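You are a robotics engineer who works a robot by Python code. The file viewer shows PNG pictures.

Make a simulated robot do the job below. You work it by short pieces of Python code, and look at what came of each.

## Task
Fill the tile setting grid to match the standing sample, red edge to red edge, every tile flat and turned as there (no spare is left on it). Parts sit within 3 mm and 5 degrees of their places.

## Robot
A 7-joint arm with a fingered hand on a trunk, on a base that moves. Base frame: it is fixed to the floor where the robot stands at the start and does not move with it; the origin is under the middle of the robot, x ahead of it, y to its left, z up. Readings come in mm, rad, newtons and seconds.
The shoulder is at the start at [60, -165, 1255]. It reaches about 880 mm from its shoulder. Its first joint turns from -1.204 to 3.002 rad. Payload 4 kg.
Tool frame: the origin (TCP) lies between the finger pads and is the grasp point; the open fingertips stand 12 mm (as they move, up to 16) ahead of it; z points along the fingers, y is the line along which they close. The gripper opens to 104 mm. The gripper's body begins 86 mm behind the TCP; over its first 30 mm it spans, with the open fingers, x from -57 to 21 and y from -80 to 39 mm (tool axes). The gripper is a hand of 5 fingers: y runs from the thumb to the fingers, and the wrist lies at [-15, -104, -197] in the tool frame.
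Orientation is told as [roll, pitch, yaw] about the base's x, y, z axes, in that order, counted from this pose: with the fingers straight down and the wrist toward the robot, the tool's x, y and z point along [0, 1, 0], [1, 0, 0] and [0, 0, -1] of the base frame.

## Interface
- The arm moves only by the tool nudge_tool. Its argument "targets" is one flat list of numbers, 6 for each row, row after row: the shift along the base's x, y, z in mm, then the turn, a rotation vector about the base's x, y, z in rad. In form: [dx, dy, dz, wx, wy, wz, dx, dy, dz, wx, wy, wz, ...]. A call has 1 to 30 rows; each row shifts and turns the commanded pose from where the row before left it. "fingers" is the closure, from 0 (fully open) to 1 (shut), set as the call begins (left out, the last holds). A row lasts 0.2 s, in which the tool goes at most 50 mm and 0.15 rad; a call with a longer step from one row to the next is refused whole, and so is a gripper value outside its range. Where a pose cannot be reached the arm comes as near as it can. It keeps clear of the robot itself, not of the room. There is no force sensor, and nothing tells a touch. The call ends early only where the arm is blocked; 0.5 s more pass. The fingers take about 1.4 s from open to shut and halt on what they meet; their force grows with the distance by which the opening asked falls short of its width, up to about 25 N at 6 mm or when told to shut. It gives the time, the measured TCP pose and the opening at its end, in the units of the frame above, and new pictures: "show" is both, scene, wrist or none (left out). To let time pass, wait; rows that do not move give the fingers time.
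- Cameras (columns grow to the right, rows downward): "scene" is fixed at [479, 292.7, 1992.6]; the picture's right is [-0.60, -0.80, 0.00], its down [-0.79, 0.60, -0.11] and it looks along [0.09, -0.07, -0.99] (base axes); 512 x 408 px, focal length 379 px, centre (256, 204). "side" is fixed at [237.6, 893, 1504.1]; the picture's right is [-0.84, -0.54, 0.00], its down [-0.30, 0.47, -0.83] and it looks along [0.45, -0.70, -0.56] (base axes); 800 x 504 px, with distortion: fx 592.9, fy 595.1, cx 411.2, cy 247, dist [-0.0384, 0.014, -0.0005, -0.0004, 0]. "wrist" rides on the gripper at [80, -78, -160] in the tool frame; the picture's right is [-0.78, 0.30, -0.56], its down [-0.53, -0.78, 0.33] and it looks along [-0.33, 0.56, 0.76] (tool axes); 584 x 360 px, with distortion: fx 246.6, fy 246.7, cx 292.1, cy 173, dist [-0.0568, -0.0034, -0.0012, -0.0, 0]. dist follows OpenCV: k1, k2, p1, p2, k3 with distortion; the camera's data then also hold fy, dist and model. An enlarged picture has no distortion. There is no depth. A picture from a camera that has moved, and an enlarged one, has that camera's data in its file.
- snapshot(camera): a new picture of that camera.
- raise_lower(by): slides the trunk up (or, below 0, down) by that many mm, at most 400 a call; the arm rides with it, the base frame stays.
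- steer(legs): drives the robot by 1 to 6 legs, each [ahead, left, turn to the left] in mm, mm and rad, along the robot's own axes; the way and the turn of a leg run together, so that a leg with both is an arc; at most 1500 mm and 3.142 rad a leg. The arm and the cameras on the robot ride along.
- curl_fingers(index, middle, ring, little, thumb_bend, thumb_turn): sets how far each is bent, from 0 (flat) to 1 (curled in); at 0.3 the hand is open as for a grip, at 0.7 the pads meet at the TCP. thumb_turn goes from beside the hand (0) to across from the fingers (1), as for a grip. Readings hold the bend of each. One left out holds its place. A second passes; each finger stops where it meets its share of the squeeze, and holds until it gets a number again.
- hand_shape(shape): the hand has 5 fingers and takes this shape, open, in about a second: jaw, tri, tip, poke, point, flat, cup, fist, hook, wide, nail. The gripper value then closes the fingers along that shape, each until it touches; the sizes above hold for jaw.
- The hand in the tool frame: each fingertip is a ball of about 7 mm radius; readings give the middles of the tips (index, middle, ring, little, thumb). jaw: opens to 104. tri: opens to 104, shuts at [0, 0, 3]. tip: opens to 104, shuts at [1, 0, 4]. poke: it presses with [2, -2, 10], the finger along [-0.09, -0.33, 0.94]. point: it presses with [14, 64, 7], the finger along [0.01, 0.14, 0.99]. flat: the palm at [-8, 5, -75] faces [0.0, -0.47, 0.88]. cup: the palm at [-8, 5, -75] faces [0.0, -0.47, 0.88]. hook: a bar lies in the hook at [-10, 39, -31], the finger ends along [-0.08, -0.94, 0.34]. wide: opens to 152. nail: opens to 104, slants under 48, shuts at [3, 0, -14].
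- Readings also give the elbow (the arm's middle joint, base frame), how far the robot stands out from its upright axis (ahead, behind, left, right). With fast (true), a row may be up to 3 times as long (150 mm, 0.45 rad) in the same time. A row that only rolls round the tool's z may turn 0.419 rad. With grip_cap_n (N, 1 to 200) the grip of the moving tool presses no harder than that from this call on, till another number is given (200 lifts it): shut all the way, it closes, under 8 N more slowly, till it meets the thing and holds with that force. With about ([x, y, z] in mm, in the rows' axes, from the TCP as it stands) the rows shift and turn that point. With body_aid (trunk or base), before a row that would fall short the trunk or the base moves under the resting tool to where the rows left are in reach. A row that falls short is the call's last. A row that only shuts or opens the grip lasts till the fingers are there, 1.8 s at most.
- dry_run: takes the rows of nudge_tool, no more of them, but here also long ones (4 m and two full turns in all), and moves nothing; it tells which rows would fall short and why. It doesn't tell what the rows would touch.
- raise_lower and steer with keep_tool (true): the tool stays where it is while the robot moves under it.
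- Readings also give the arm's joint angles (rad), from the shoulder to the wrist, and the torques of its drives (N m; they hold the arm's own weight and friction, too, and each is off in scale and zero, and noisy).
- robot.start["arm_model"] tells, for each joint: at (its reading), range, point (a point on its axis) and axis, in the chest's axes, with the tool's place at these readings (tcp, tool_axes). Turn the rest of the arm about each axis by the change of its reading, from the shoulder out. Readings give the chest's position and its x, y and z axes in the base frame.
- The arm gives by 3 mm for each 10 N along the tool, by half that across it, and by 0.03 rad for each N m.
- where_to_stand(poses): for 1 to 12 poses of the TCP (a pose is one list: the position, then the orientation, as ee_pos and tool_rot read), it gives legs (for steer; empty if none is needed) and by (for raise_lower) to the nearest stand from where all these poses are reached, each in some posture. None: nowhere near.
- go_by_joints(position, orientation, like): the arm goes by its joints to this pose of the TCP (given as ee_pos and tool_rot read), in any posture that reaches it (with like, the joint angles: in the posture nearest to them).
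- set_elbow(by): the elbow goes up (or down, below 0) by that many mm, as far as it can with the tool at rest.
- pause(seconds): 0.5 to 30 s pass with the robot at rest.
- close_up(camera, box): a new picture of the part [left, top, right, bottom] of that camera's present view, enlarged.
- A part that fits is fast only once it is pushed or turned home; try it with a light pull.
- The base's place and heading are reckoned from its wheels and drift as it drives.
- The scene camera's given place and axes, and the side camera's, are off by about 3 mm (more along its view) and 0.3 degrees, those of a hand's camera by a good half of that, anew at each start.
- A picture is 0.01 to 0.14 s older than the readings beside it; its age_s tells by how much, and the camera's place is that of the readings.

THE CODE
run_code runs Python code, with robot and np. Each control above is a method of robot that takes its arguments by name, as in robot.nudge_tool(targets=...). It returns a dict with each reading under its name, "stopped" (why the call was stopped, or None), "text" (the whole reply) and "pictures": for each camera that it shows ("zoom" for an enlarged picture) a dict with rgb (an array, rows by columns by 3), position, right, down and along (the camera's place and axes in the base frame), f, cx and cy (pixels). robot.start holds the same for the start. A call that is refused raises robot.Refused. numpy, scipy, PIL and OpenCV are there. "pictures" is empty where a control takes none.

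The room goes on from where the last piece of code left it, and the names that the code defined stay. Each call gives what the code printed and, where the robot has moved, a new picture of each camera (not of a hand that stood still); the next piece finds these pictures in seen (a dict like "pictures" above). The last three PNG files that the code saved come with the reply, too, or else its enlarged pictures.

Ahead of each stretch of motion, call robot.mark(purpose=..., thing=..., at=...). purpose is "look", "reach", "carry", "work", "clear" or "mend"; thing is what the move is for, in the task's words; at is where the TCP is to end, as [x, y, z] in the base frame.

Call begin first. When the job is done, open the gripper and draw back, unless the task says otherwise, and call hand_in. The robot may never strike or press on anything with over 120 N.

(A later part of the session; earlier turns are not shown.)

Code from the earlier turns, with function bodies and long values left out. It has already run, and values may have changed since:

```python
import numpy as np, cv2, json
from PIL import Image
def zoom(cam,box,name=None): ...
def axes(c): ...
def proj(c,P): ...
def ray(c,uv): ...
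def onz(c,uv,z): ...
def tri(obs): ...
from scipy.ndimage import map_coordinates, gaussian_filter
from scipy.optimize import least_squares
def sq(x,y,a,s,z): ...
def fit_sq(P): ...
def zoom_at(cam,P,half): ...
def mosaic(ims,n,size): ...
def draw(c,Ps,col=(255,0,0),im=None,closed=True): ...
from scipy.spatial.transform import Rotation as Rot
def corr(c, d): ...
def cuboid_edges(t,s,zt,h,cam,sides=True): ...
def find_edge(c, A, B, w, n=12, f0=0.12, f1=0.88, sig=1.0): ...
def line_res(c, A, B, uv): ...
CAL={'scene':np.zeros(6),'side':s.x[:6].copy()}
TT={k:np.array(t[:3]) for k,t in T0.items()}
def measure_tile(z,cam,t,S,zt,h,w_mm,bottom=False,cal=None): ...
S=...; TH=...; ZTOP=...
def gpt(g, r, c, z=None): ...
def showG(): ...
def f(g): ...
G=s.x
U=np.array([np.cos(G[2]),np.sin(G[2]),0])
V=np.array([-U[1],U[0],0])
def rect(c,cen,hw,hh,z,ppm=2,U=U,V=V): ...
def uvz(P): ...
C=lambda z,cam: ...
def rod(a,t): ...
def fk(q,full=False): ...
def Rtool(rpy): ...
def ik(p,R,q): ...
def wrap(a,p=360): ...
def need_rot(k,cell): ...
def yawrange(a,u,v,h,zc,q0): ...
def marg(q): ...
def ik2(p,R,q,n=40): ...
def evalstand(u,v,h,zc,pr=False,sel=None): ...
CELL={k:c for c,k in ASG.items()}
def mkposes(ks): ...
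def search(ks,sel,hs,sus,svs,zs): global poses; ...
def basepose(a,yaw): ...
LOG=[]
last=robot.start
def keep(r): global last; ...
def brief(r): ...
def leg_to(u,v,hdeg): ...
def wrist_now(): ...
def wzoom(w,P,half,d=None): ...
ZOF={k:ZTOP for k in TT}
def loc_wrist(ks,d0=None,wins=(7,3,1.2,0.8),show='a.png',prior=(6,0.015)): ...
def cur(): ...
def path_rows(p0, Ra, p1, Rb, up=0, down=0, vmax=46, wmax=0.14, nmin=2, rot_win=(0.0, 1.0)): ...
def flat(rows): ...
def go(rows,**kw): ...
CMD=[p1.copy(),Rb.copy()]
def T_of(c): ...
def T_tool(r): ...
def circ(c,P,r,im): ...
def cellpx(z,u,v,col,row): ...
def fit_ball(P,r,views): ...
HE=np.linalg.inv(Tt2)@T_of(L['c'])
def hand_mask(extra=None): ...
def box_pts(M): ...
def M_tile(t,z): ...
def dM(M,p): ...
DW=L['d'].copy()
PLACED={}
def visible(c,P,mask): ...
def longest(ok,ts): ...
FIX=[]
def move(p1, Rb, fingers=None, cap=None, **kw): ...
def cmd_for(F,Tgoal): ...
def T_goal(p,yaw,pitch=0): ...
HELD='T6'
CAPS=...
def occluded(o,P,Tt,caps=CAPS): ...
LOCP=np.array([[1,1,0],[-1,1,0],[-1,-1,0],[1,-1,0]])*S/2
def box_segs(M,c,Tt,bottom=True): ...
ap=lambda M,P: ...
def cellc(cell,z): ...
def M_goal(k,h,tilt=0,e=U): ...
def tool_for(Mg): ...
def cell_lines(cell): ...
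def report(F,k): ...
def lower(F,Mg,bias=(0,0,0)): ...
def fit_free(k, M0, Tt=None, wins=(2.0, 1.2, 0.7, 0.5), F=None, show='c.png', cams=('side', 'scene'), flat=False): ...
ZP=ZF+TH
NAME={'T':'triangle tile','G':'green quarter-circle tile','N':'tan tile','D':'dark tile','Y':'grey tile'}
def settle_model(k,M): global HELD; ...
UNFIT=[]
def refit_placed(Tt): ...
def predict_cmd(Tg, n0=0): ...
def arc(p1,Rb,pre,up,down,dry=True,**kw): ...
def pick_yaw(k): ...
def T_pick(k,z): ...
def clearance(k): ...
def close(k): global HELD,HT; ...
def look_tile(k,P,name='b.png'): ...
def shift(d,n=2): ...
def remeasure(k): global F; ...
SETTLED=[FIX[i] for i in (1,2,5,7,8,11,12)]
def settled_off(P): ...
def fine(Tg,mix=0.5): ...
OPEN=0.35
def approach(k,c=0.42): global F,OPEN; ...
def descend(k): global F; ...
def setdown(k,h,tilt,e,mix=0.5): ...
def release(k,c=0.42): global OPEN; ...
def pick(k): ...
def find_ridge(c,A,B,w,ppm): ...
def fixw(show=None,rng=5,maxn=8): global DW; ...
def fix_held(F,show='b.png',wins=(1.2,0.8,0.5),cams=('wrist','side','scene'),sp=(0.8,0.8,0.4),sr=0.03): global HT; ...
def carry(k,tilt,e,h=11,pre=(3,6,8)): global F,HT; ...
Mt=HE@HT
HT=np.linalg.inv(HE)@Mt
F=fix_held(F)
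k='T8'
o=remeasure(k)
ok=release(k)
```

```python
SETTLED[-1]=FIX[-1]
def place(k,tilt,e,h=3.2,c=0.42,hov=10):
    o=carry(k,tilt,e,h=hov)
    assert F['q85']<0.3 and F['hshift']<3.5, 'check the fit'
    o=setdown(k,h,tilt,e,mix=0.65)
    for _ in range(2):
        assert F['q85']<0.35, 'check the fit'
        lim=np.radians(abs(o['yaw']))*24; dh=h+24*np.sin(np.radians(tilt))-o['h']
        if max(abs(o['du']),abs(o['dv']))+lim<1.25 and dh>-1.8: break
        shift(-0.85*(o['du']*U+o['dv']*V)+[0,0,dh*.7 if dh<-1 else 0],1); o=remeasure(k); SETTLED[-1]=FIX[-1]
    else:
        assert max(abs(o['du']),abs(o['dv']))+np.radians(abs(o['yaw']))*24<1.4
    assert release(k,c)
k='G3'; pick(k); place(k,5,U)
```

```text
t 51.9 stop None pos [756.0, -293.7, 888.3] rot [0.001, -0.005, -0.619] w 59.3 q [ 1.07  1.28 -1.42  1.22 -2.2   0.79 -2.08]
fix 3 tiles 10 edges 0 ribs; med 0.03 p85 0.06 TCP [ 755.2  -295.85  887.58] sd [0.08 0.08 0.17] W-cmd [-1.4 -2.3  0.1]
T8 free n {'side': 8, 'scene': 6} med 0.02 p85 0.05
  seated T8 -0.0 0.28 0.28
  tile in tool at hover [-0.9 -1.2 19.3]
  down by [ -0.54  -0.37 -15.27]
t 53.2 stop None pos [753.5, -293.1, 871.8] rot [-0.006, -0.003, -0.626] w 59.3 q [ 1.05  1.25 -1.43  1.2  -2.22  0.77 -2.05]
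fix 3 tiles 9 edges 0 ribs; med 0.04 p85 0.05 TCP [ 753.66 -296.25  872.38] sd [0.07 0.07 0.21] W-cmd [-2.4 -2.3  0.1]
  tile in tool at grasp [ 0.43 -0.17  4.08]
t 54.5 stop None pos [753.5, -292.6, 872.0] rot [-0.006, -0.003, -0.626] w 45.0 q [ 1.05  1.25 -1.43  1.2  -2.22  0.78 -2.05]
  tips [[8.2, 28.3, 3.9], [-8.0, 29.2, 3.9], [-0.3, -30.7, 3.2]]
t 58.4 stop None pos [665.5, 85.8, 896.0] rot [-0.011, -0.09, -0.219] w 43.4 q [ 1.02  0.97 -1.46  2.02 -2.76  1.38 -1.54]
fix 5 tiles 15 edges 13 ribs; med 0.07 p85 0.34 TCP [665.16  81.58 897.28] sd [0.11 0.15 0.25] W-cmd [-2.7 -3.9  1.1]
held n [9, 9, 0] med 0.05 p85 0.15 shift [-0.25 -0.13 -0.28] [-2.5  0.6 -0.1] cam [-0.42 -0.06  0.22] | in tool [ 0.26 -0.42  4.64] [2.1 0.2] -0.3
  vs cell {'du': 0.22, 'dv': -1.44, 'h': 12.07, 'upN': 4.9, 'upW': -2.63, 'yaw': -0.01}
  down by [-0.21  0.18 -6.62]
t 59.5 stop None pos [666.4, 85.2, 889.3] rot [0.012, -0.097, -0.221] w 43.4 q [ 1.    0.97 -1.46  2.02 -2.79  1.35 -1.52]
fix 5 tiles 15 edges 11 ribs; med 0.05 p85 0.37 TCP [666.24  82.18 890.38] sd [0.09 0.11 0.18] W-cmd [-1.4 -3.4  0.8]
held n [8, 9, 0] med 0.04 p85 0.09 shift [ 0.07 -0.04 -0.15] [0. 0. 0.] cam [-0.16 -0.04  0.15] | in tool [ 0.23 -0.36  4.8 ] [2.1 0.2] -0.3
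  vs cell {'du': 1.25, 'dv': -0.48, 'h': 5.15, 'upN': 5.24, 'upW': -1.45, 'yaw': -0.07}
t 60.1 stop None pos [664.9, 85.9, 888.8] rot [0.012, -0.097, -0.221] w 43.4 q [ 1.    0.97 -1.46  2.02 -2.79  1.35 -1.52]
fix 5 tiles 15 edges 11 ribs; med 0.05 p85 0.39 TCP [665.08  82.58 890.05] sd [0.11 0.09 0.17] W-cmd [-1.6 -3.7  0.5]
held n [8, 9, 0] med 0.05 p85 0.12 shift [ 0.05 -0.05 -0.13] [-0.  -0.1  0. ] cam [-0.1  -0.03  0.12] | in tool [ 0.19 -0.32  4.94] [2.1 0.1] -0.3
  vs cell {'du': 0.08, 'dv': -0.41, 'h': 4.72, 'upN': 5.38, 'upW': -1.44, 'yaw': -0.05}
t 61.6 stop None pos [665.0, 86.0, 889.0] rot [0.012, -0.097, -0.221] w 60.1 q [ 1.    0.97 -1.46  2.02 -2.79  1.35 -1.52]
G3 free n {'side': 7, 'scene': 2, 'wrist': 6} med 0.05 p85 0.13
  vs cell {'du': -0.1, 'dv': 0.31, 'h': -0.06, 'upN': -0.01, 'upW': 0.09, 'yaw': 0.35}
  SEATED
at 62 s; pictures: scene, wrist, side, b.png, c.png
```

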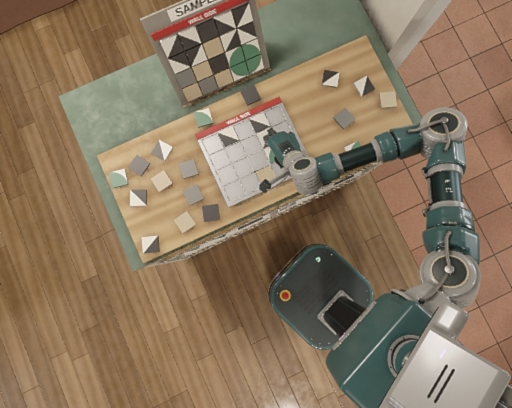

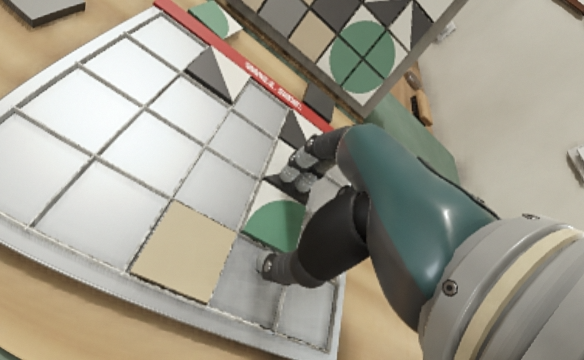

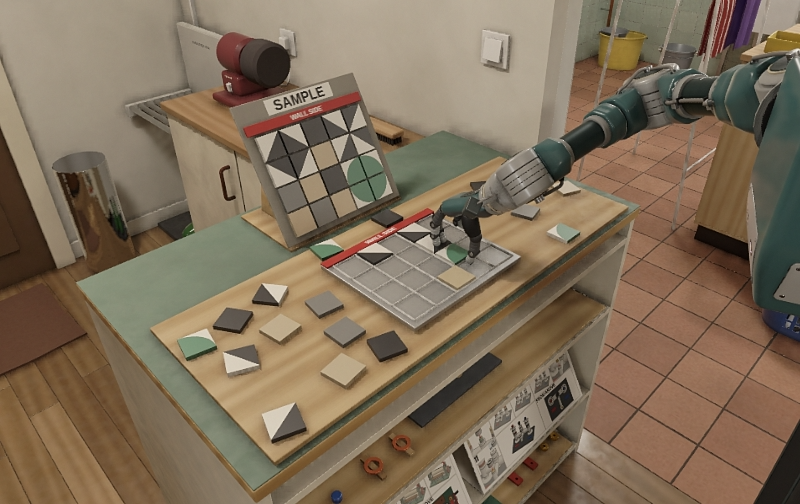

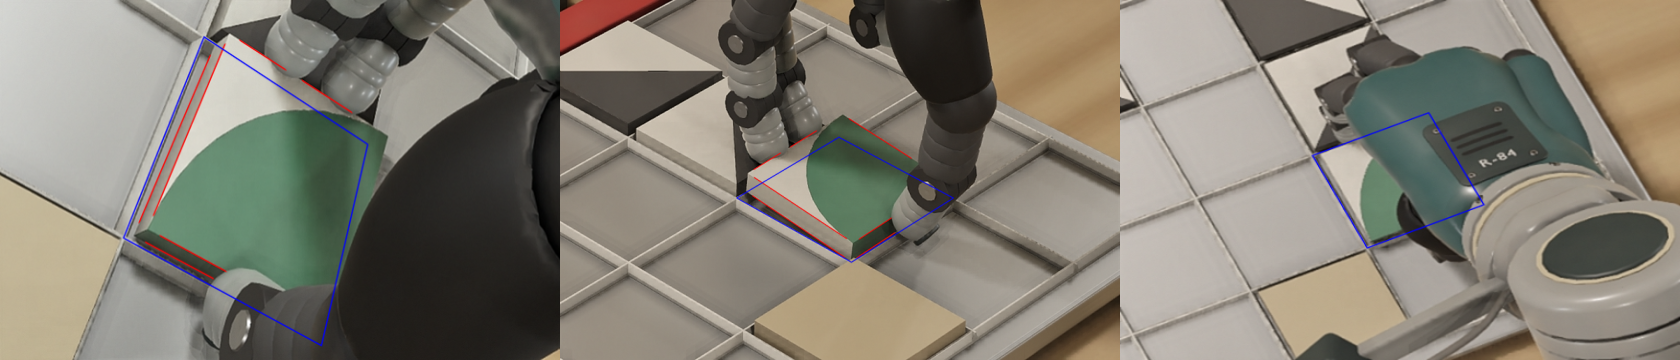

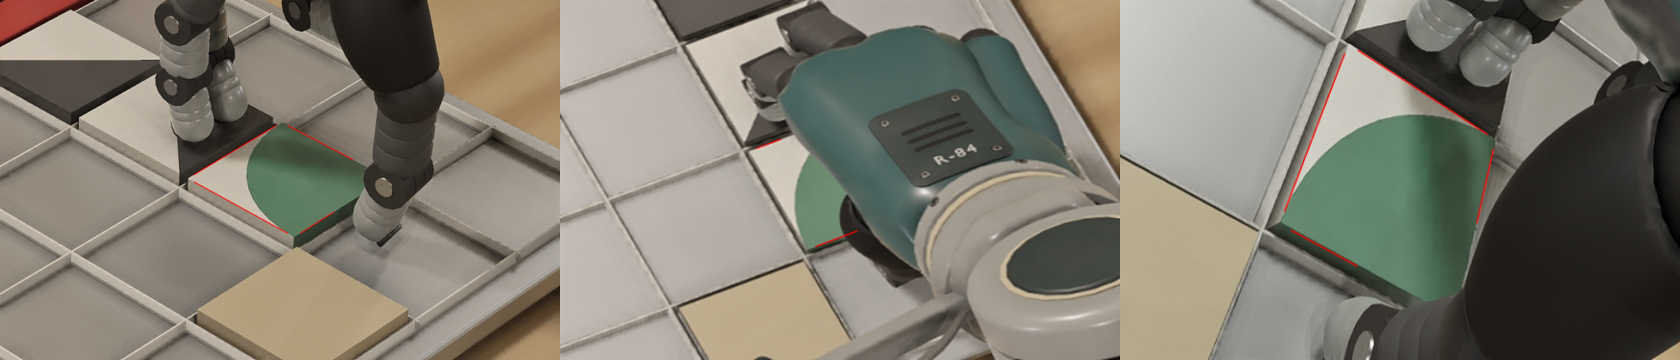

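```python
k='N3'; pick(k); place(k,0,U,h=3.6,hov=11)
k='T4'; pick(k); place(k,1.5,U,h=3.5,hov=11)
```

```text
t 64.4 stop None pos [590.7, -297.2, 886.0] rot [0.005, -0.001, -0.561] w 60.2 q [ 0.93  1.72 -1.56  1.78 -2.44  0.63 -1.73]
fix 4 tiles 14 edges 0 ribs; med 0.05 p85 0.1 TCP [ 589.38 -299.25  888.5 ] sd [0.08 0.12 0.22] W-cmd [-2.7 -1.5  0.7]
G3 free n {'side': 8, 'scene': 6} med 0.05 p85 0.21
  seated G3 -0.19 0.42 0.19
  tile in tool at hover [-0.9  0.4 20.2]
  down by [  0.3   -0.74 -15.68]
t 65.2 stop None pos [590.4, -299.5, 871.5] rot [-0.004, -0.003, -0.56] w 60.1 q [ 0.92  1.69 -1.58  1.75 -2.49  0.62 -1.69]
fix 4 tiles 11 edges 0 ribs; med 0.03 p85 0.12 TCP [ 590.58 -301.42  873.61] sd [0.11 0.13 0.3 ] W-cmd [-1.8 -3.   1.5]
  tile in tool at grasp [ 0.4  -1.78  5.32]
t 66.3 stop None pos [592.2, -299.0, 872.8] rot [-0.003, -0.009, -0.56] w 47.1 q [ 0.92  1.68 -1.58  1.75 -2.5   0.62 -1.68]
  tips [[9.7, 31.9, 5.0], [-9.2, 29.6, 4.0], [-0.3, -31.7, 3.1]]
t 69.8 stop None pos [730.9, 125.0, 894.4] rot [-0.01, -0.005, -0.213] w 0.0 q [ 1.11  0.78 -1.44  1.73 -2.58  1.32 -1.69]
fix 4 tiles 11 edges 15 ribs; med 0.03 p85 0.11 TCP [730.14 121.99 895.59] sd [0.08 0.06 0.11] W-cmd [-2.1 -2.8 -0.2]
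held n [4, 2, 1] med 0.03 p85 0.46 shift [-3.09 -0.23  0.34] [-0.  -0.7 -0.5] cam [ 0.    0.01 -0.11] | in tool [-0.47 -4.75  4.69] [-0.3 -0.6] 0.7
  vs cell {'du': -2.44, 'dv': -0.7, 'h': 10.67, 'upN': 0.75, 'upW': 0.12, 'yaw': -0.38}
Traceback (most recent call last):
  File "code42", line 2, in <module>
    k='N3'; pick(k); place(k,0,U,h=3.6,hov=11)
                     ~~~~~^^^^^^^^^^^^^^^^^^^^
  File "code41", line 5, in place
    assert F['q85']<0.3 and F['hshift']<3.5, 'check the fit'
           ^^^^^^^^^^^^^^^^^^^^^^^^^^^^^^^^
AssertionError: check the fit
at 73 s; pictures: scene, wrist, side, b.png
```

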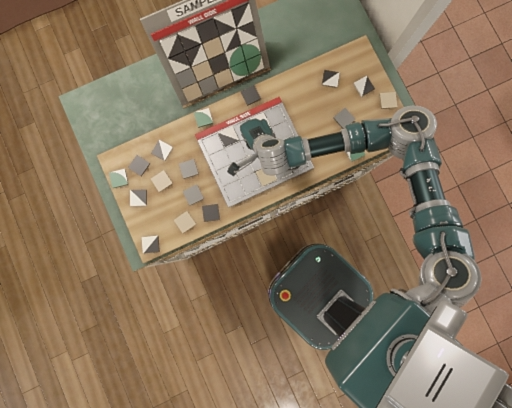

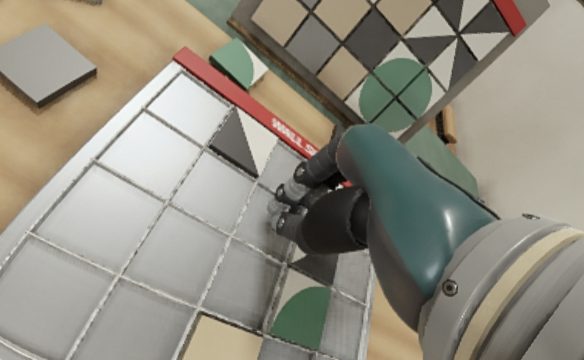

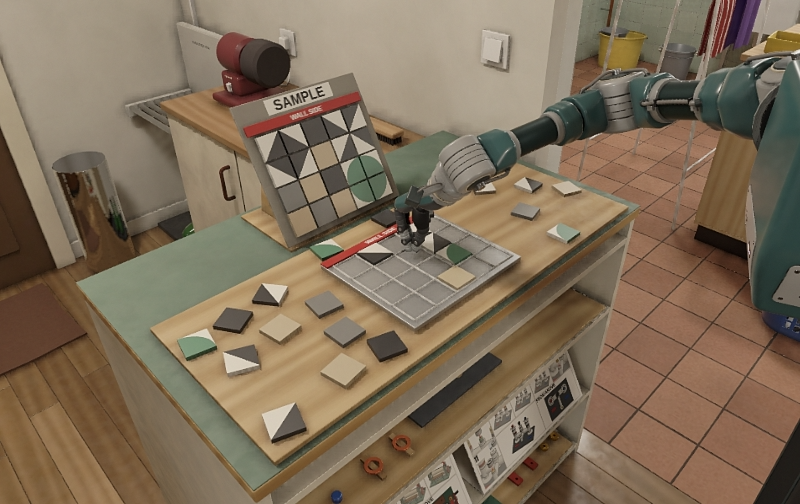

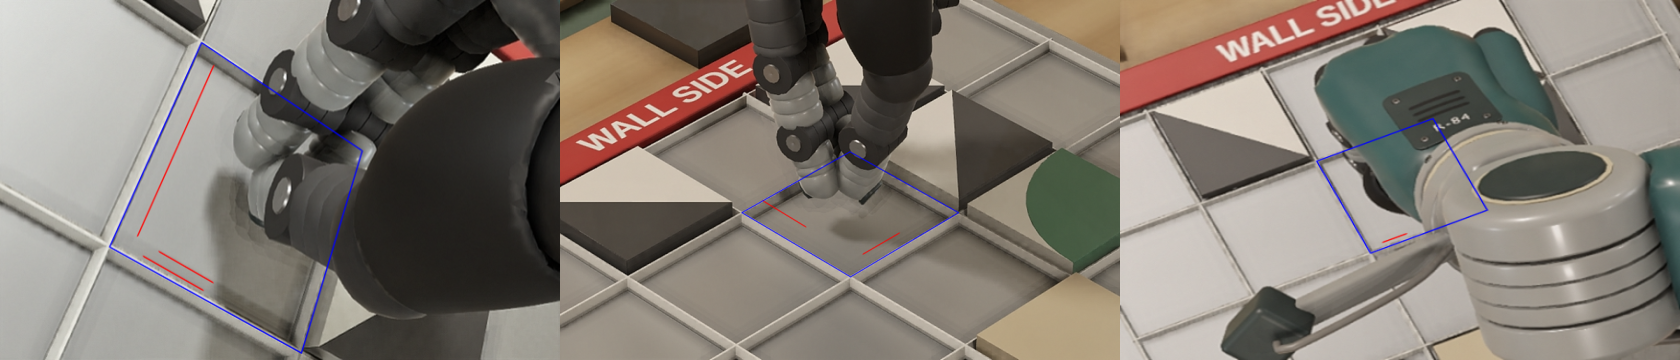

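```python
HELD=None; FIX[-1]['T']=F['T']
M,ims=fit_free('N3',M_tile(TT['N3'],ZTOP),None,wins=(3,2,1.2,.7,.5),flat=True)
print(M[:3,3],np.degrees(np.arctan2(M[1,0],M[0,0])),TT['N3'][:2],np.degrees(TT['N3'][2]))
for l in LOG[-6:]: print(l['time'],l['width'],l['fingertips'][0],l['fingertips'][4])
```

```text
N3 free n {'side': 8, 'scene': 8} med 0.03 p85 0.06
[ 587.22258621 -299.84880434  868.2999948 ] -32.44410741231971 [ 589.27665504 -300.15456606] -32.21515934805275
60.1 43.4 [8.2, 28.3, 3.9] [-0.1, -30.4, 2.6]
61.6 60.1 [9.0, 37.3, 4.1] [-0.2, -38.1, 3.1]
64.4 60.2 [9.0, 37.3, 4.1] [-0.2, -38.1, 3.1]
65.2 60.1 [9.0, 37.3, 4.1] [-0.2, -38.1, 3.1]
66.3 47.1 [9.7, 31.9, 5.0] [-0.3, -31.7, 3.1]
69.8 0.0 [7.3, 2.9, 3.7] [0.2, -5.1, 2.5]
at 75 s; pictures: c.png
```

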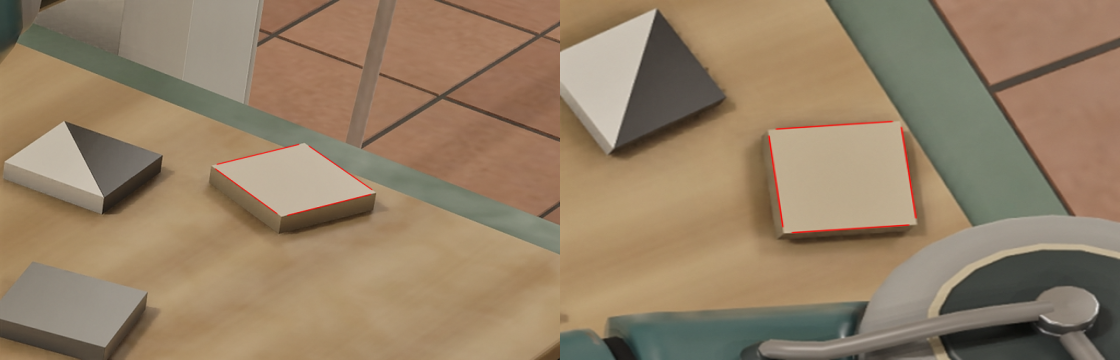

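```python
TT['N3']=np.array([M[0,3],M[1,3],np.arctan2(M[1,0],M[0,0])]); ZGR=872.6
def close(k):
    global HELD,HT,F
    dz=ZGR-F['T'][2,3]
    if dz<-0.6:
        shift([0,0,dz*1.2],1); F=fixw(); SETTLED[-1]=FIX[-1]
    r=go([np.zeros(6),np.zeros(6),np.zeros(6)],fingers=1.0,grip_cap_n=5)
    if r['width']>45.6: r=go([np.zeros(6)])
    print('  tips',[r['fingertips'][i] for i in (0,1,4)])
    HELD=k; HT=np.linalg.inv(F['T']@HE)@M_tile(TT[k],ZTOP-.4)
    return r
def pick(k,purpose='reach'):
    approach(k,purpose=purpose); e=descend(k)
    assert abs(e[0])<3 and abs(e[1]+0.8)<2.5 and 3<e[2]<6, e
    r=close(k); assert 39<r['width']<46, r['width']
    robot.mark(purpose='carry',thing=NAME[k[0]],at=[float(x) for x in cellc(CELL[k],889)])
    r=go([[0,0,3,0,0,0],[0,0,6,0,0,0],[0,0,8,0,0,0]]); CMD[0]=CMD[0]+[0,0,17]; assert 39<r['width']<46, r['width']
def approach(k,c=0.42,purpose='reach'):
    global F,OPEN
    robot.mark(purpose=purpose,thing=NAME[k[0]],at=[float(x) for x in predict_cmd(T_pick(k,ZGR))[0]])
    p1,Rb=predict_cmd(T_pick(k,888)); kw={'fingers':c} if c!=OPEN else {}; OPEN=c
    arc(p1,Rb,[10],35,45,**kw)
    F=fixw(show=None); refit_placed(F['T']); e=np.linalg.inv(F['T'])@np.r_[TT[k][:2],ZTOP,1]; print('  tile in tool at hover',np.round(e[:3],1))
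def carry(k,tilt,e,h=11,pre=(8,)):
    global F,HT
    Tg=tool_for(M_goal(k,h,tilt,e)); p1,Rb=predict_cmd(Tg)
    robot.mark(purpose='carry',thing=NAME[k[0]],at=[float(x) for x in p1-[0,0,h-3]])
    r=arc(p1,Rb,list(pre),32,28); assert r['width']>38
    F=fixw(); F['extra']=cell_lines(CELL[k]); F=fix_held(F,wins=(2.2,1.5,1.0,.6,.5),sp=(1,2,.5)); return report(F,k)
OPEN=1.0
k='N3'; pick(k,'mend'); place(k,0,U,h=3.6,hov=11)
```

```text
t 78.4 stop None pos [588.3, -298.8, 887.4] rot [0.001, -0.002, -0.567] w 59.4 q [ 0.85  1.72 -1.48  1.78 -2.44  0.63 -1.72]
fix 4 tiles 15 edges 0 ribs; med 0.04 p85 0.1 TCP [ 587.23 -301.27  888.26] sd [0.08 0.12 0.16] W-cmd [-3.  -3.   1.2]
  tile in tool at hover [ 1.2 -0.7 20. ]
  down by [  0.06   0.94 -15.77]
t 79.4 stop None pos [588.1, -296.1, 872.0] rot [-0.002, -0.009, -0.569] w 59.4 q [ 0.84  1.7  -1.51  1.77 -2.51  0.62 -1.65]
fix 4 tiles 12 edges 0 ribs; med 0.04 p85 0.1 TCP [ 588.14 -299.77  873.1 ] sd [0.11 0.14 0.29] W-cmd [-2.2 -2.5  1.8]
  tile in tool at grasp [-0.56 -0.76  4.81]
t 81.1 stop None pos [588.3, -296.0, 872.1] rot [0.0, -0.007, -0.569] w 42.9 q [ 0.84  1.7  -1.5   1.77 -2.5   0.62 -1.66]
  tips [[8.3, 27.8, 4.3], [-8.0, 27.7, 4.4], [-0.5, -32.2, 2.4]]
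t 82.2 stop None pos [588.4, -297.7, 888.0] rot [-0.002, -0.009, -0.569] w 42.6 q [ 0.84  1.73 -1.47  1.79 -2.45  0.64 -1.7 ]
t 85.2 stop None pos [728.2, 125.5, 896.3] rot [-0.002, -0.009, -0.218] w 42.5 q [ 1.1   0.78 -1.43  1.74 -2.59  1.33 -1.67]
fix 5 tiles 14 edges 17 ribs; med 0.05 p85 0.15 TCP [727.55 122.78 896.89] sd [0.06 0.07 0.11] W-cmd [-3.6 -3.1  0.5]
held n [9, 9, 1] med 0.03 p85 0.08 shift [-0.82 -0.04  0.23] [ 0.8 -1.3  0.9] cam [-0.13 -0.16 -0.01] | in tool [-0.77 -1.55  4.97] [-1.2 -0.8] -0.9
  vs cell {'du': -1.69, 'dv': -0.44, 'h': 11.61, 'upN': 1.12, 'upW': 1.04, 'yaw': 0.73}
  down by [ 1.32  0.08 -8.14]
t 86.3 stop None pos [730.5, 126.2, 887.4] rot [-0.012, 0.001, -0.229] w 42.5 q [ 1.1   0.77 -1.43  1.71 -2.59  1.33 -1.68]
fix 4 tiles 13 edges 18 ribs; med 0.05 p85 0.12 TCP [730.54 123.32 889.17] sd [0.07 0.05 0.09] W-cmd [-1.9 -2.7  1. ]
held n [9, 9, 1] med 0.04 p85 0.31 shift [0.17 0.63 0.08] [-0.1  0.1 -1.4] cam [-0.07 -0.1  -0.06] | in tool [-0.12 -1.53  4.88] [-1.  -0.8] 0.4
  vs cell {'du': 0.98, 'dv': 1.14, 'h': 4.05, 'upN': 0.64, 'upW': 0.3, 'yaw': -1.18}
t 86.9 stop None pos [730.1, 126.2, 889.1] rot [-0.012, 0.001, -0.229] w 42.5 q [ 1.1   0.77 -1.43  1.72 -2.59  1.33 -1.68]
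fix 4 tiles 12 edges 19 ribs; med 0.06 p85 0.13 TCP [729.38 122.59 888.68] sd [0.09 0.05 0.1 ] W-cmd [-2.1 -2.6  0.5]
held n [8, 9, 1] med 0.02 p85 0.08 shift [-0.02  0.01  0.  ] [ 0.2 -0.1  0.1] cam [-0.04 -0.09 -0.06] | in tool [-0.12 -1.55  4.88] [-1.2 -0.8] 0.3
  vs cell {'du': 0.03, 'dv': 0.21, 'h': 3.57, 'upN': 0.73, 'upW': 0.52, 'yaw': -1.07}
t 88.4 stop None pos [730.4, 126.1, 889.4] rot [-0.012, 0.001, -0.229] w 60.5 q [ 1.1   0.77 -1.43  1.71 -2.59  1.33 -1.68]
N3 free n {'side': 6, 'scene': 1, 'wrist': 6} med 0.04 p85 0.12
  vs cell {'du': -0.8, 'dv': 0.69, 'h': 0.92, 'upN': -0.14, 'upW': -0.07, 'yaw': -0.38}
  SEATED
at 88 s; pictures: scene, wrist, side, b.png, c.png
```

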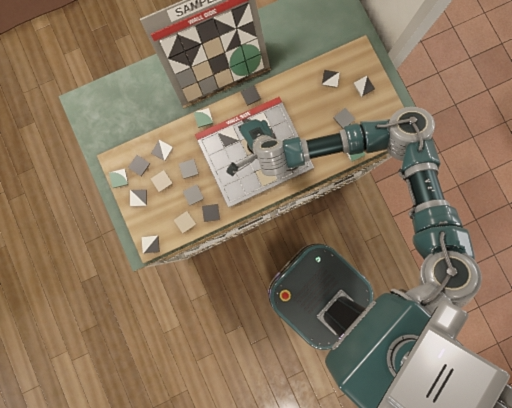

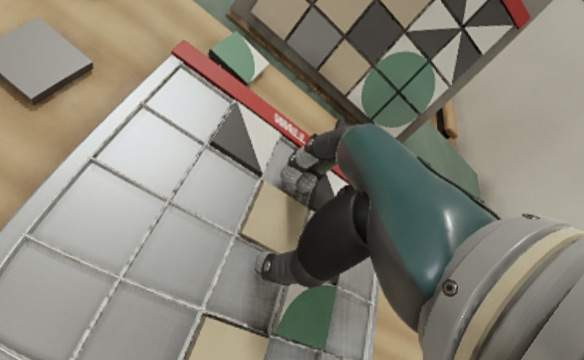

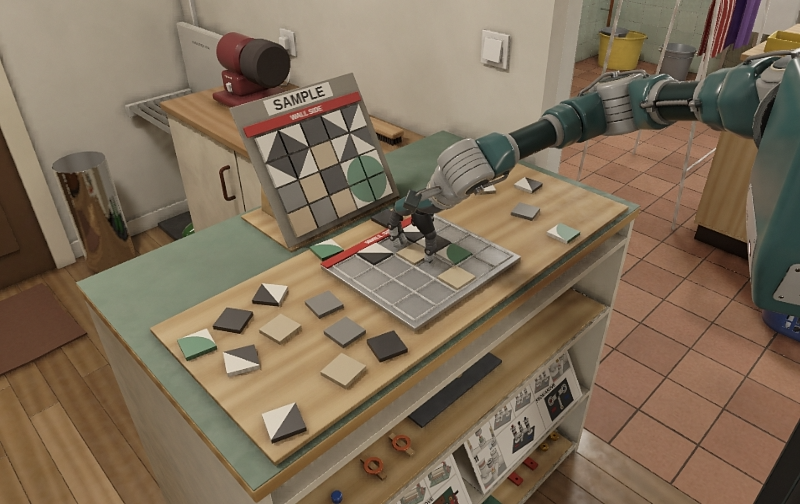

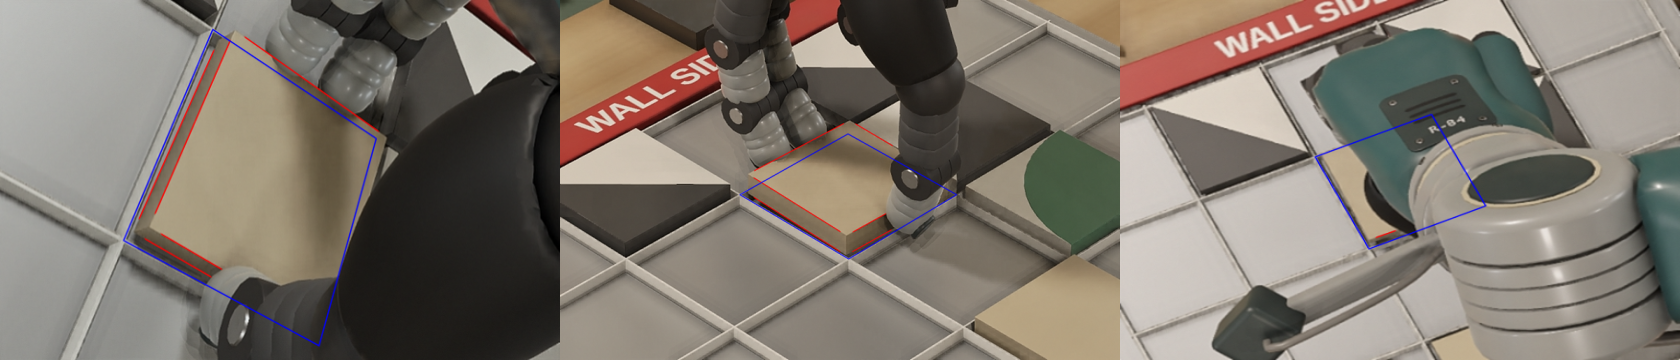

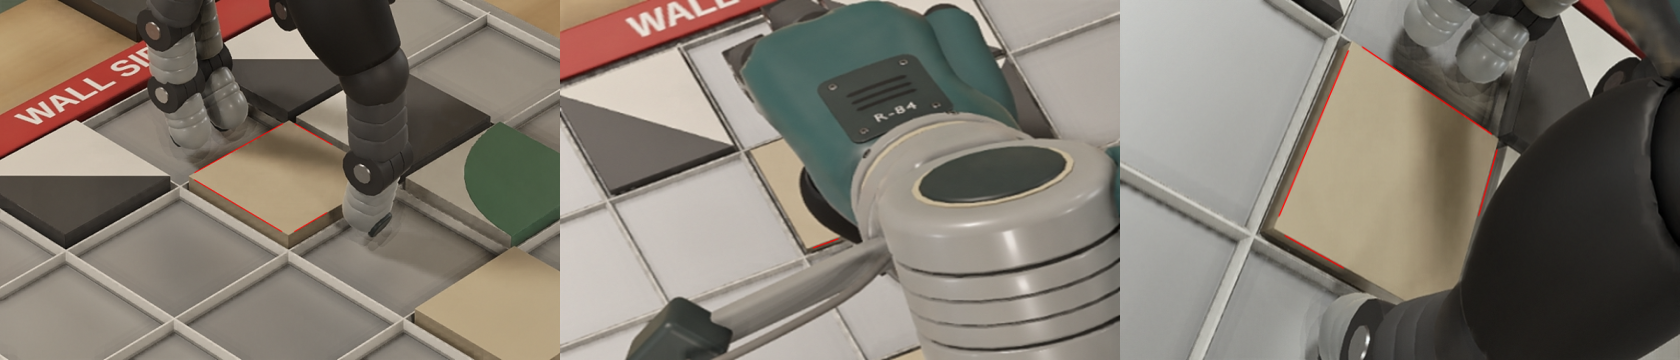

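```python
def fine(Tg,mix=0.5):
    p1,Rb=cmd_for(F,Tg); p1=p1-(np.array([0.85,0,0.6]) if HELD else np.array([0.1,0,0.6])); p1=(1-mix)*p1+mix*(Tg[:3,3]-settled_off(Tg[:3,3]))
    d=p1-CMD[0]; rv=Rot.from_matrix(Rb@CMD[1].T).as_rotvec()*0.6; print('  down by',np.round(d,2))
    go([np.r_[d[:2]*a,d[2]*b,rv*a] for a,b in ((.7,.3),(.3,.45),(0,.25))]); CMD[0]=p1; CMD[1]=Rot.from_rotvec(rv).as_matrix()@CMD[1]
def refit_placed(Tt):
    for k in list(UNFIT):
        M,_=fit_free(k,M_tile(TT[k],ZP),Tt,wins=(1.2,.8,.5),show=None); nz=M[:3,2]; print('  check',k,'top',round(M[2,3]-ZP,2),'tilt',round(np.degrees(np.arccos(nz[2])),2))
        M,_=fit_free(k,M_tile(TT[k],ZP),Tt,wins=(1.0,.6),show=None,flat=True); d=M[:3,3]-cellc(CELL[k],ZP)
        TT[k]=np.array([M[0,3],M[1,3],np.arctan2(M[1,0],M[0,0])]); UNFIT.remove(k); print('  seated',k,round(d@U,2),round(d@V,2),round(wrap(np.degrees(TT[k][2]-G[2]),90),2))
k='T4'; pick(k); place(k,1.5,U,h=3.5,hov=11)
```

```text
t 91.0 stop None pos [750.1, -198.3, 885.8] rot [-0.002, 0.001, -0.825] w 60.5 q [ 1.02  1.18 -1.33  1.44 -2.42  1.15 -1.64]
fix 2 tiles 5 edges 0 ribs; med 0.03 p85 0.41 TCP [ 747.74 -204.02  883.97] sd [0.11 0.23 0.47] W-cmd [-4.6 -4.3 -3.5]
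N3 free n {'side': 8, 'scene': 6} med 0.03 p85 0.05
  check N3 top 0.14 tilt 0.1
N3 free n {'side': 8, 'scene': 6} med 0.04 p85 0.08
  seated N3 0.0 -0.13 -0.28
  tile in tool at hover [ 3.  -0.3 15.7]
  down by [  1.1    0.77 -13.94]
t 92.0 stop None pos [750.9, -198.8, 873.0] rot [-0.003, 0.002, -0.826] w 60.5 q [ 1.    1.16 -1.34  1.41 -2.44  1.12 -1.63]
fix 2 tiles 4 edges 0 ribs; med 0.03 p85 0.06 TCP [ 748.62 -204.06  870.91] sd [0.11 0.25 0.45] W-cmd [-4.9 -5.1 -2.6]
  tile in tool at grasp [ 2.41 -1.02  2.62]
Traceback (most recent call last):
  File "code45", line 11, in <module>
    k='T4'; pick(k); place(k,1.5,U,h=3.5,hov=11)
            ~~~~^^^
  File "code44", line 15, in pick
    assert abs(e[0])<3 and abs(e[1]+0.8)<2.5 and 3<e[2]<6, e
           ^^^^^^^^^^^^^^^^^^^^^^^^^^^^^^^^^^^^^^^^^^^^^^
AssertionError: [ 2.41392291 -1.01662492  2.62301099]
at 92 s; pictures: scene, wrist, side, 605_zoom.png, 608_zoom.png, 609_zoom.png
```

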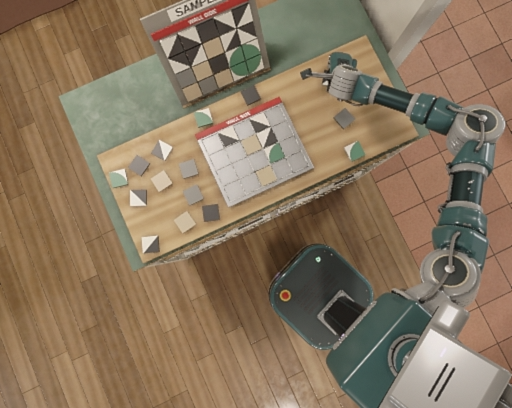

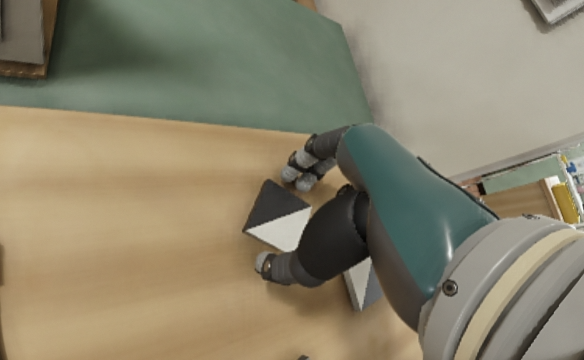

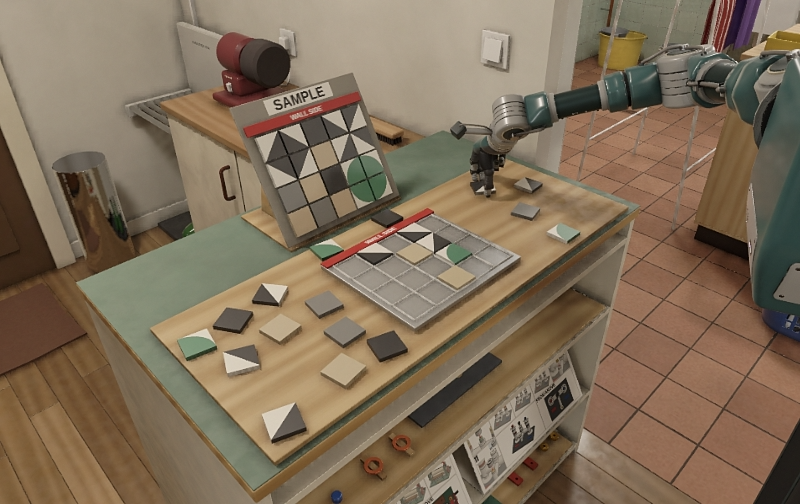

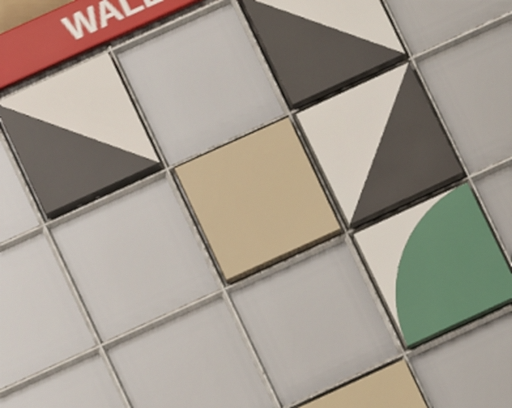

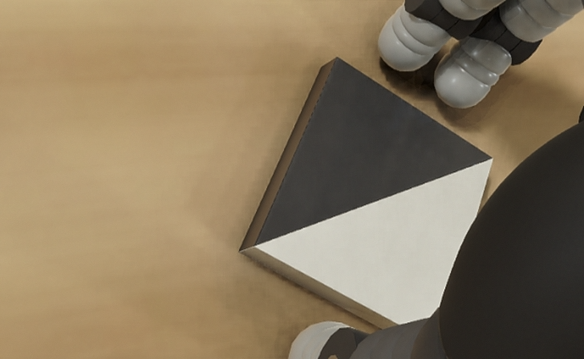

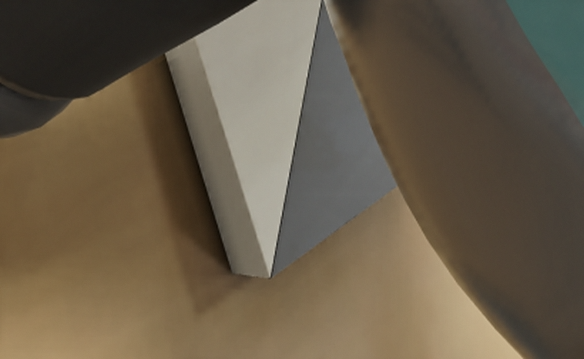

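```python
SETTLED.pop(); FIX.pop(); FIX.pop()
DW=np.mean([f['d'] for f in FIX[-14:]],0); print(DW,np.std([f['d'] for f in FIX[-14:]],0))
CAPS_OPEN=[((9,37,4),(9,42,-8),7.2),((-8,37.5,4),(-8,48,-8),7.2),((0,-38,3.5),(0,-44,-12),8.3),((0,-44,-12),(0,-43,-42),10.5)]+CAPS[1:3]+CAPS[4:6]+CAPS[8:]
def box_segs(M,c,Tt,bottom=True):
    ts=np.linspace(.06,.94,45); out=[]; o=np.array(c['position'])
    for i in range(4):
        A,B=LOCP[i],LOCP[(i+1)%4]; n=M[:3,:3]@((A+B)/S); v=o-(M[:3,:3]@((A+B)/2)+M[:3,3]); vis=n@v/np.linalg.norm(v)
        for dz in (0,-TH):
            if dz==0 and 0<vis<0.17: continue
            if dz and (vis<0.2 or not bottom): continue
            a,b=A+[0,0,dz],B+[0,0,dz]; P=(a+ts[:,None]*(b-a))@M[:3,:3].T+M[:3,3]
            ok=~occluded(o,P,Tt,CAPS if last['width']<52 else CAPS_OPEN) if Tt is not None else np.ones(len(ts),bool)
            for _ in range(2):
                t0,t1=longest(ok,ts)
                if t1-t0>0.15:
                    if t1-t0>0.6: m=(t0+t1)/2; out+=[(a+t0*(b-a),a+m*(b-a),dz),(a+m*(b-a),a+t1*(b-a),dz)]
                    else: out.append((a+t0*(b-a),a+t1*(b-a),dz))
                    ok=ok&~((ts>=t0)&(ts<=t1))
    return out
def fix_pick(k,show='a.png'):
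    # the hand camera against the tile under it (all its edges), started from the arm's own estimate
    w,_=wrist_now(); d=DW.copy(); T1=T_of(corr(w,d))@np.linalg.inv(HE)
    Pm=CMD[0]+settled_off(CMD[0]); d[:3]+=axes(w)@(Pm-T1[:3,3])*0.7; d0=d.copy(); M=M_tile(TT[k],ZOF[k])
    z=wzoom(w,M[:3,3],50,d); z['_g']=gaussian_filter(z['rgb'].astype(np.float32),(1,1,0)); c=corr(z,d); Tt=T_of(c)@np.linalg.inv(HE)
    segs=[(ap(M,a),ap(M,b),dz) for a,b,dz in box_segs(M,c,Tt)]
    gy,gx=np.gradient(gaussian_filter(z['rgb'].astype(float),(1.5,1.5,0)),axis=(0,1)); P=[];N=[]
    for A,B,dz in segs:
        Q=A+np.linspace(0,1,6)[:,None]*(B-A); uv=proj(c,Q); t=uv[-1]-uv[0]; t/=np.linalg.norm(t); P.append(Q); N+=[[-t[1],t[0]]]*6
    P=np.vstack(P); g=np.arange(-3.5,3.6,.5); D=np.stack(np.meshgrid(g,g,g[np.abs(g)<=2]),-1).reshape(-1,3); uv=proj(c,(P[None]-D[:,None]).reshape(-1,3))-.5; Nn=np.tile(np.array(N),(len(D),1))
    gg=np.sqrt(sum((map_coordinates(gx[...,j],[uv[:,1],uv[:,0]],order=1)*Nn[:,0]+map_coordinates(gy[...,j],[uv[:,1],uv[:,0]],order=1)*Nn[:,1])**2 for j in range(3)))
    sc=np.sqrt(np.minimum(gg,15)).reshape(len(D),-1).mean(1)-0.02*(D**2).sum(1); b=D[sc.argmax()]; d[:3]+=axes(w)@b
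    for wm in (1.0,.7,.5):
        c=corr(z,d); O=[]
        for A,B,dz in segs:
            e=find_edge(c,A,B,max(2,wm*c['f']/((A-c['position'])@c['along'])),n=8,f0=0,f1=1)
            if e and e['score']>1.5 and e['rms']<0.5: O.append((A,B,ray(z,e['uv'])@axes(z).T,2 if dz else 1))
        def fw(p):
            c=corr(w,p); R=axes(c); r=[]
            for A,B,v,sg in O:
                A=A-c['position']; B=B-c['position']; n=np.cross(A,B); n/=np.linalg.norm(n); r+=list((v@R)@n*np.linalg.norm(A)/0.12/sg)
            r=np.array(r); r=np.sign(r)*np.sqrt(np.log1p(r*r)); e=(T_of(c)@np.linalg.inv(HE))[:3,3]-Pm
            return np.r_[r,e/[1.2,1.2,0.7],(p[3:]-DW[3:])/0.003]
        s=least_squares(fw,d,x_scale=[1,1,1,.003,.003,.003]); d=s.x
    c=corr(w,d); Tt=T_of(c)@np.linalg.inv(HE); res=np.sqrt(np.expm1(s.fun[:-6]**2))*.12
    if show: Image.fromarray(draw(corr(z,d),[np.array(o[:2]) for o in O],closed=False)).save(show)
    print('fix on tile',len(O),'edges; med',round(np.median(res),2),'p85',round(np.percentile(res,85),2),'TCP',np.round(Tt[:3,3],2),'W-cmd',np.round(Tt[:3,3]-CMD[0],1))
    F=dict(w=w,d=d,c=c,T=Tt,cov=np.linalg.inv(s.jac.T@s.jac),q=last['joint angles'],read=np.array(last['ee_pos']),cmd=[CMD[0].copy(),CMD[1].copy()]); FIX.append({a:v for a,v in F.items() if a not in('w','c')}); return F
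F=fix_pick(k); print(np.round((np.linalg.inv(F['T'])@np.r_[TT[k][:2],ZTOP,1])[:3],2))
zs=zoom_at('side',F['T'][:3,3],22); c=corr(zs,CAL['side']); im=zs['rgb'].copy()
for Q,rr in zip(([8.8,37.2,4],[-8,37.5,4],[0,-38,3.3]),(6.7,6.9,7.3)): circ(c,ap(F['T'],Q),rr,im)
Image.fromarray(im).save('b.png')
```

```text
[ 4.98263496e+00  2.60382169e+00 -1.30705239e+00 -2.02823892e-03
 -1.37782065e-03 -9.70742792e-04] [0.77149644 0.6579074  0.60248762 0.00165439 0.00169205 0.00115167]
fix on tile 10 edges; med 0.02 p85 0.05 TCP [ 750.43 -200.88  874.2 ] W-cmd [-3.1 -1.9  0.7]
[-1.06  0.11  5.91]
at 92 s; pictures: a.png, b.png
```

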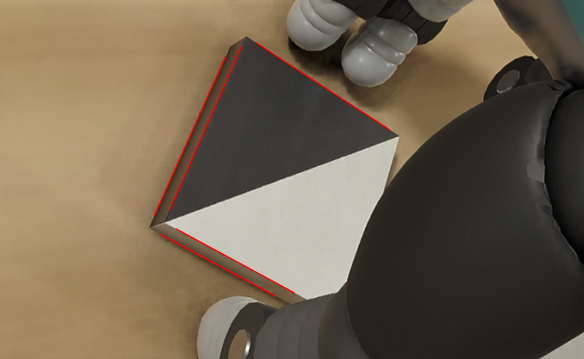

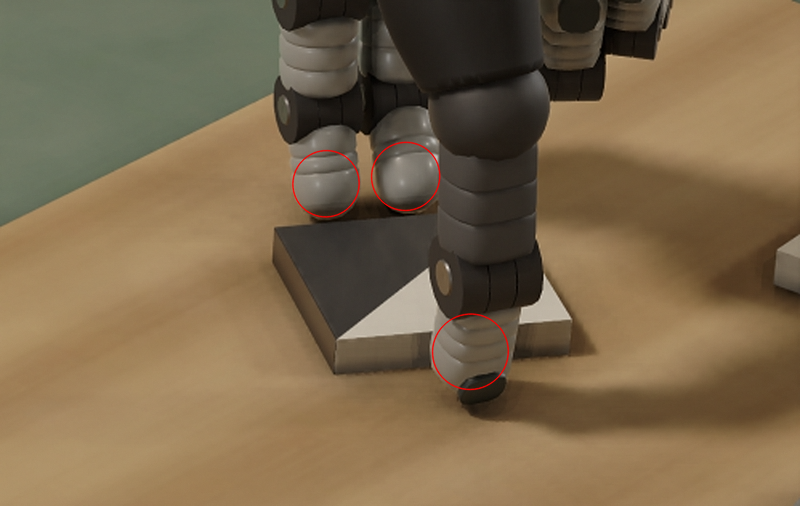

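```python
def approach(k,c=0.42,purpose='reach'):
    global F,OPEN
    robot.mark(purpose=purpose,thing=NAME[k[0]],at=[float(x) for x in predict_cmd(T_pick(k,ZGR))[0]])
    p1,Rb=predict_cmd(T_pick(k,888)); kw={'fingers':c} if c!=OPEN else {}; OPEN=c
    arc(p1,Rb,[10],35,45,**kw)
    F=fix_pick(k,show=None); refit_placed(F['T']); e=np.linalg.inv(F['T'])@np.r_[TT[k][:2],ZTOP,1]; print('  tile in tool at hover',np.round(e[:3],1))
def descend(k):
    global F
    fine(T_pick(k,ZGR)); F=fix_pick(k); SETTLED.append(FIX[-1])
    e=np.linalg.inv(F['T'])@np.r_[TT[k][:2],ZTOP,1]; print('  tile in tool at grasp',np.round(e[:3],2)); return e[:3]
def close(k):
    global HELD,HT,F
    dz=ZGR-F['T'][2,3]
    if dz<-0.65:
        shift([0,0,dz*1.1],1); F=fix_pick(k); SETTLED[-1]=FIX[-1]; assert F['T'][2,3]<ZGR+0.8
    r=go([np.zeros(6),np.zeros(6),np.zeros(6)],fingers=1.0,grip_cap_n=5)
    if r['width']>45.6: r=go([np.zeros(6)])
    print('  tips',[r['fingertips'][i] for i in (0,1,4)])
    HELD=k; HT=np.linalg.inv(F['T']@HE)@M_tile(TT[k],ZTOP-.4)
    return r
def grip_lift(k):
    r=close(k); assert 39<r['width']<46, r['width']
    robot.mark(purpose='carry',thing=NAME[k[0]],at=[float(x) for x in cellc(CELL[k],889)])
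    r=go([[0,0,3,0,0,0],[0,0,6,0,0,0],[0,0,8,0,0,0]]); CMD[0]=CMD[0]+[0,0,17]; assert 39<r['width']<46, r['width']
def pick(k,purpose='reach'):
    approach(k,purpose=purpose); e=descend(k)
    assert abs(e[0])<3 and abs(e[1]+0.8)<2.5 and 3<e[2]<6.5, e
    grip_lift(k)
SETTLED.append(FIX[-1]); grip_lift(k); place(k,1.5,U,h=3.5,hov=11)
```

```text
t 92.4 stop None pos [751.2, -199.0, 872.6] rot [-0.003, 0.0, -0.826] w 60.4 q [ 1.    1.16 -1.34  1.41 -2.44  1.12 -1.63]
fix on tile 10 edges; med 0.02 p85 0.05 TCP [ 750.72 -201.05  873.13] W-cmd [-2.8 -2.1  1.4]
t 93.5 stop None pos [751.9, -199.5, 872.3] rot [-0.001, -0.003, -0.828] w 44.2 q [ 1.    1.16 -1.34  1.41 -2.44  1.12 -1.63]
  tips [[9.2, 27.6, 4.4], [-10.0, 29.0, 4.8], [0.4, -32.5, 3.5]]
t 94.6 stop None pos [752.6, -197.9, 887.9] rot [-0.002, -0.001, -0.826] w 43.1 q [ 1.02  1.18 -1.33  1.43 -2.42  1.15 -1.65]
t 96.6 stop None pos [759.3, 13.9, 896.3] rot [-0.003, -0.027, -0.218] w 43.1 q [ 1.08  0.99 -1.4   1.67 -2.52  1.1  -1.85]
fix 7 tiles 20 edges 11 ribs; med 0.07 p85 0.21 TCP [757.17  10.99 897.14] sd [0.07 0.06 0.18] W-cmd [-2.1 -3.3  0.2]
held n [9, 7, 4] med 0.04 p85 0.37 shift [-1.09  0.21  0.48] [ 0.5 -1.1  0.1] cam [ 0.06 -0.25 -0.14] | in tool [-1.19 -1.33  4.73] [-0.8 -0.9] -0.1
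  vs cell {'du': -0.6, 'dv': -0.03, 'h': 12.3, 'upN': 2.29, 'upW': 0.53, 'yaw': -0.16}
Traceback (most recent call last):
  File "code47", line 30, in <module>
    SETTLED.append(FIX[-1]); grip_lift(k); place(k,1.5,U,h=3.5,hov=11)
                                           ~~~~~^^^^^^^^^^^^^^^^^^^^^^
  File "code41", line 5, in place
    assert F['q85']<0.3 and F['hshift']<3.5, 'check the fit'
           ^^^^^^^^^^^^^^^^^^^^^^^^^^^^^^^^
AssertionError: check the fit
at 97 s; pictures: scene, wrist, side, a.png, b.png
```

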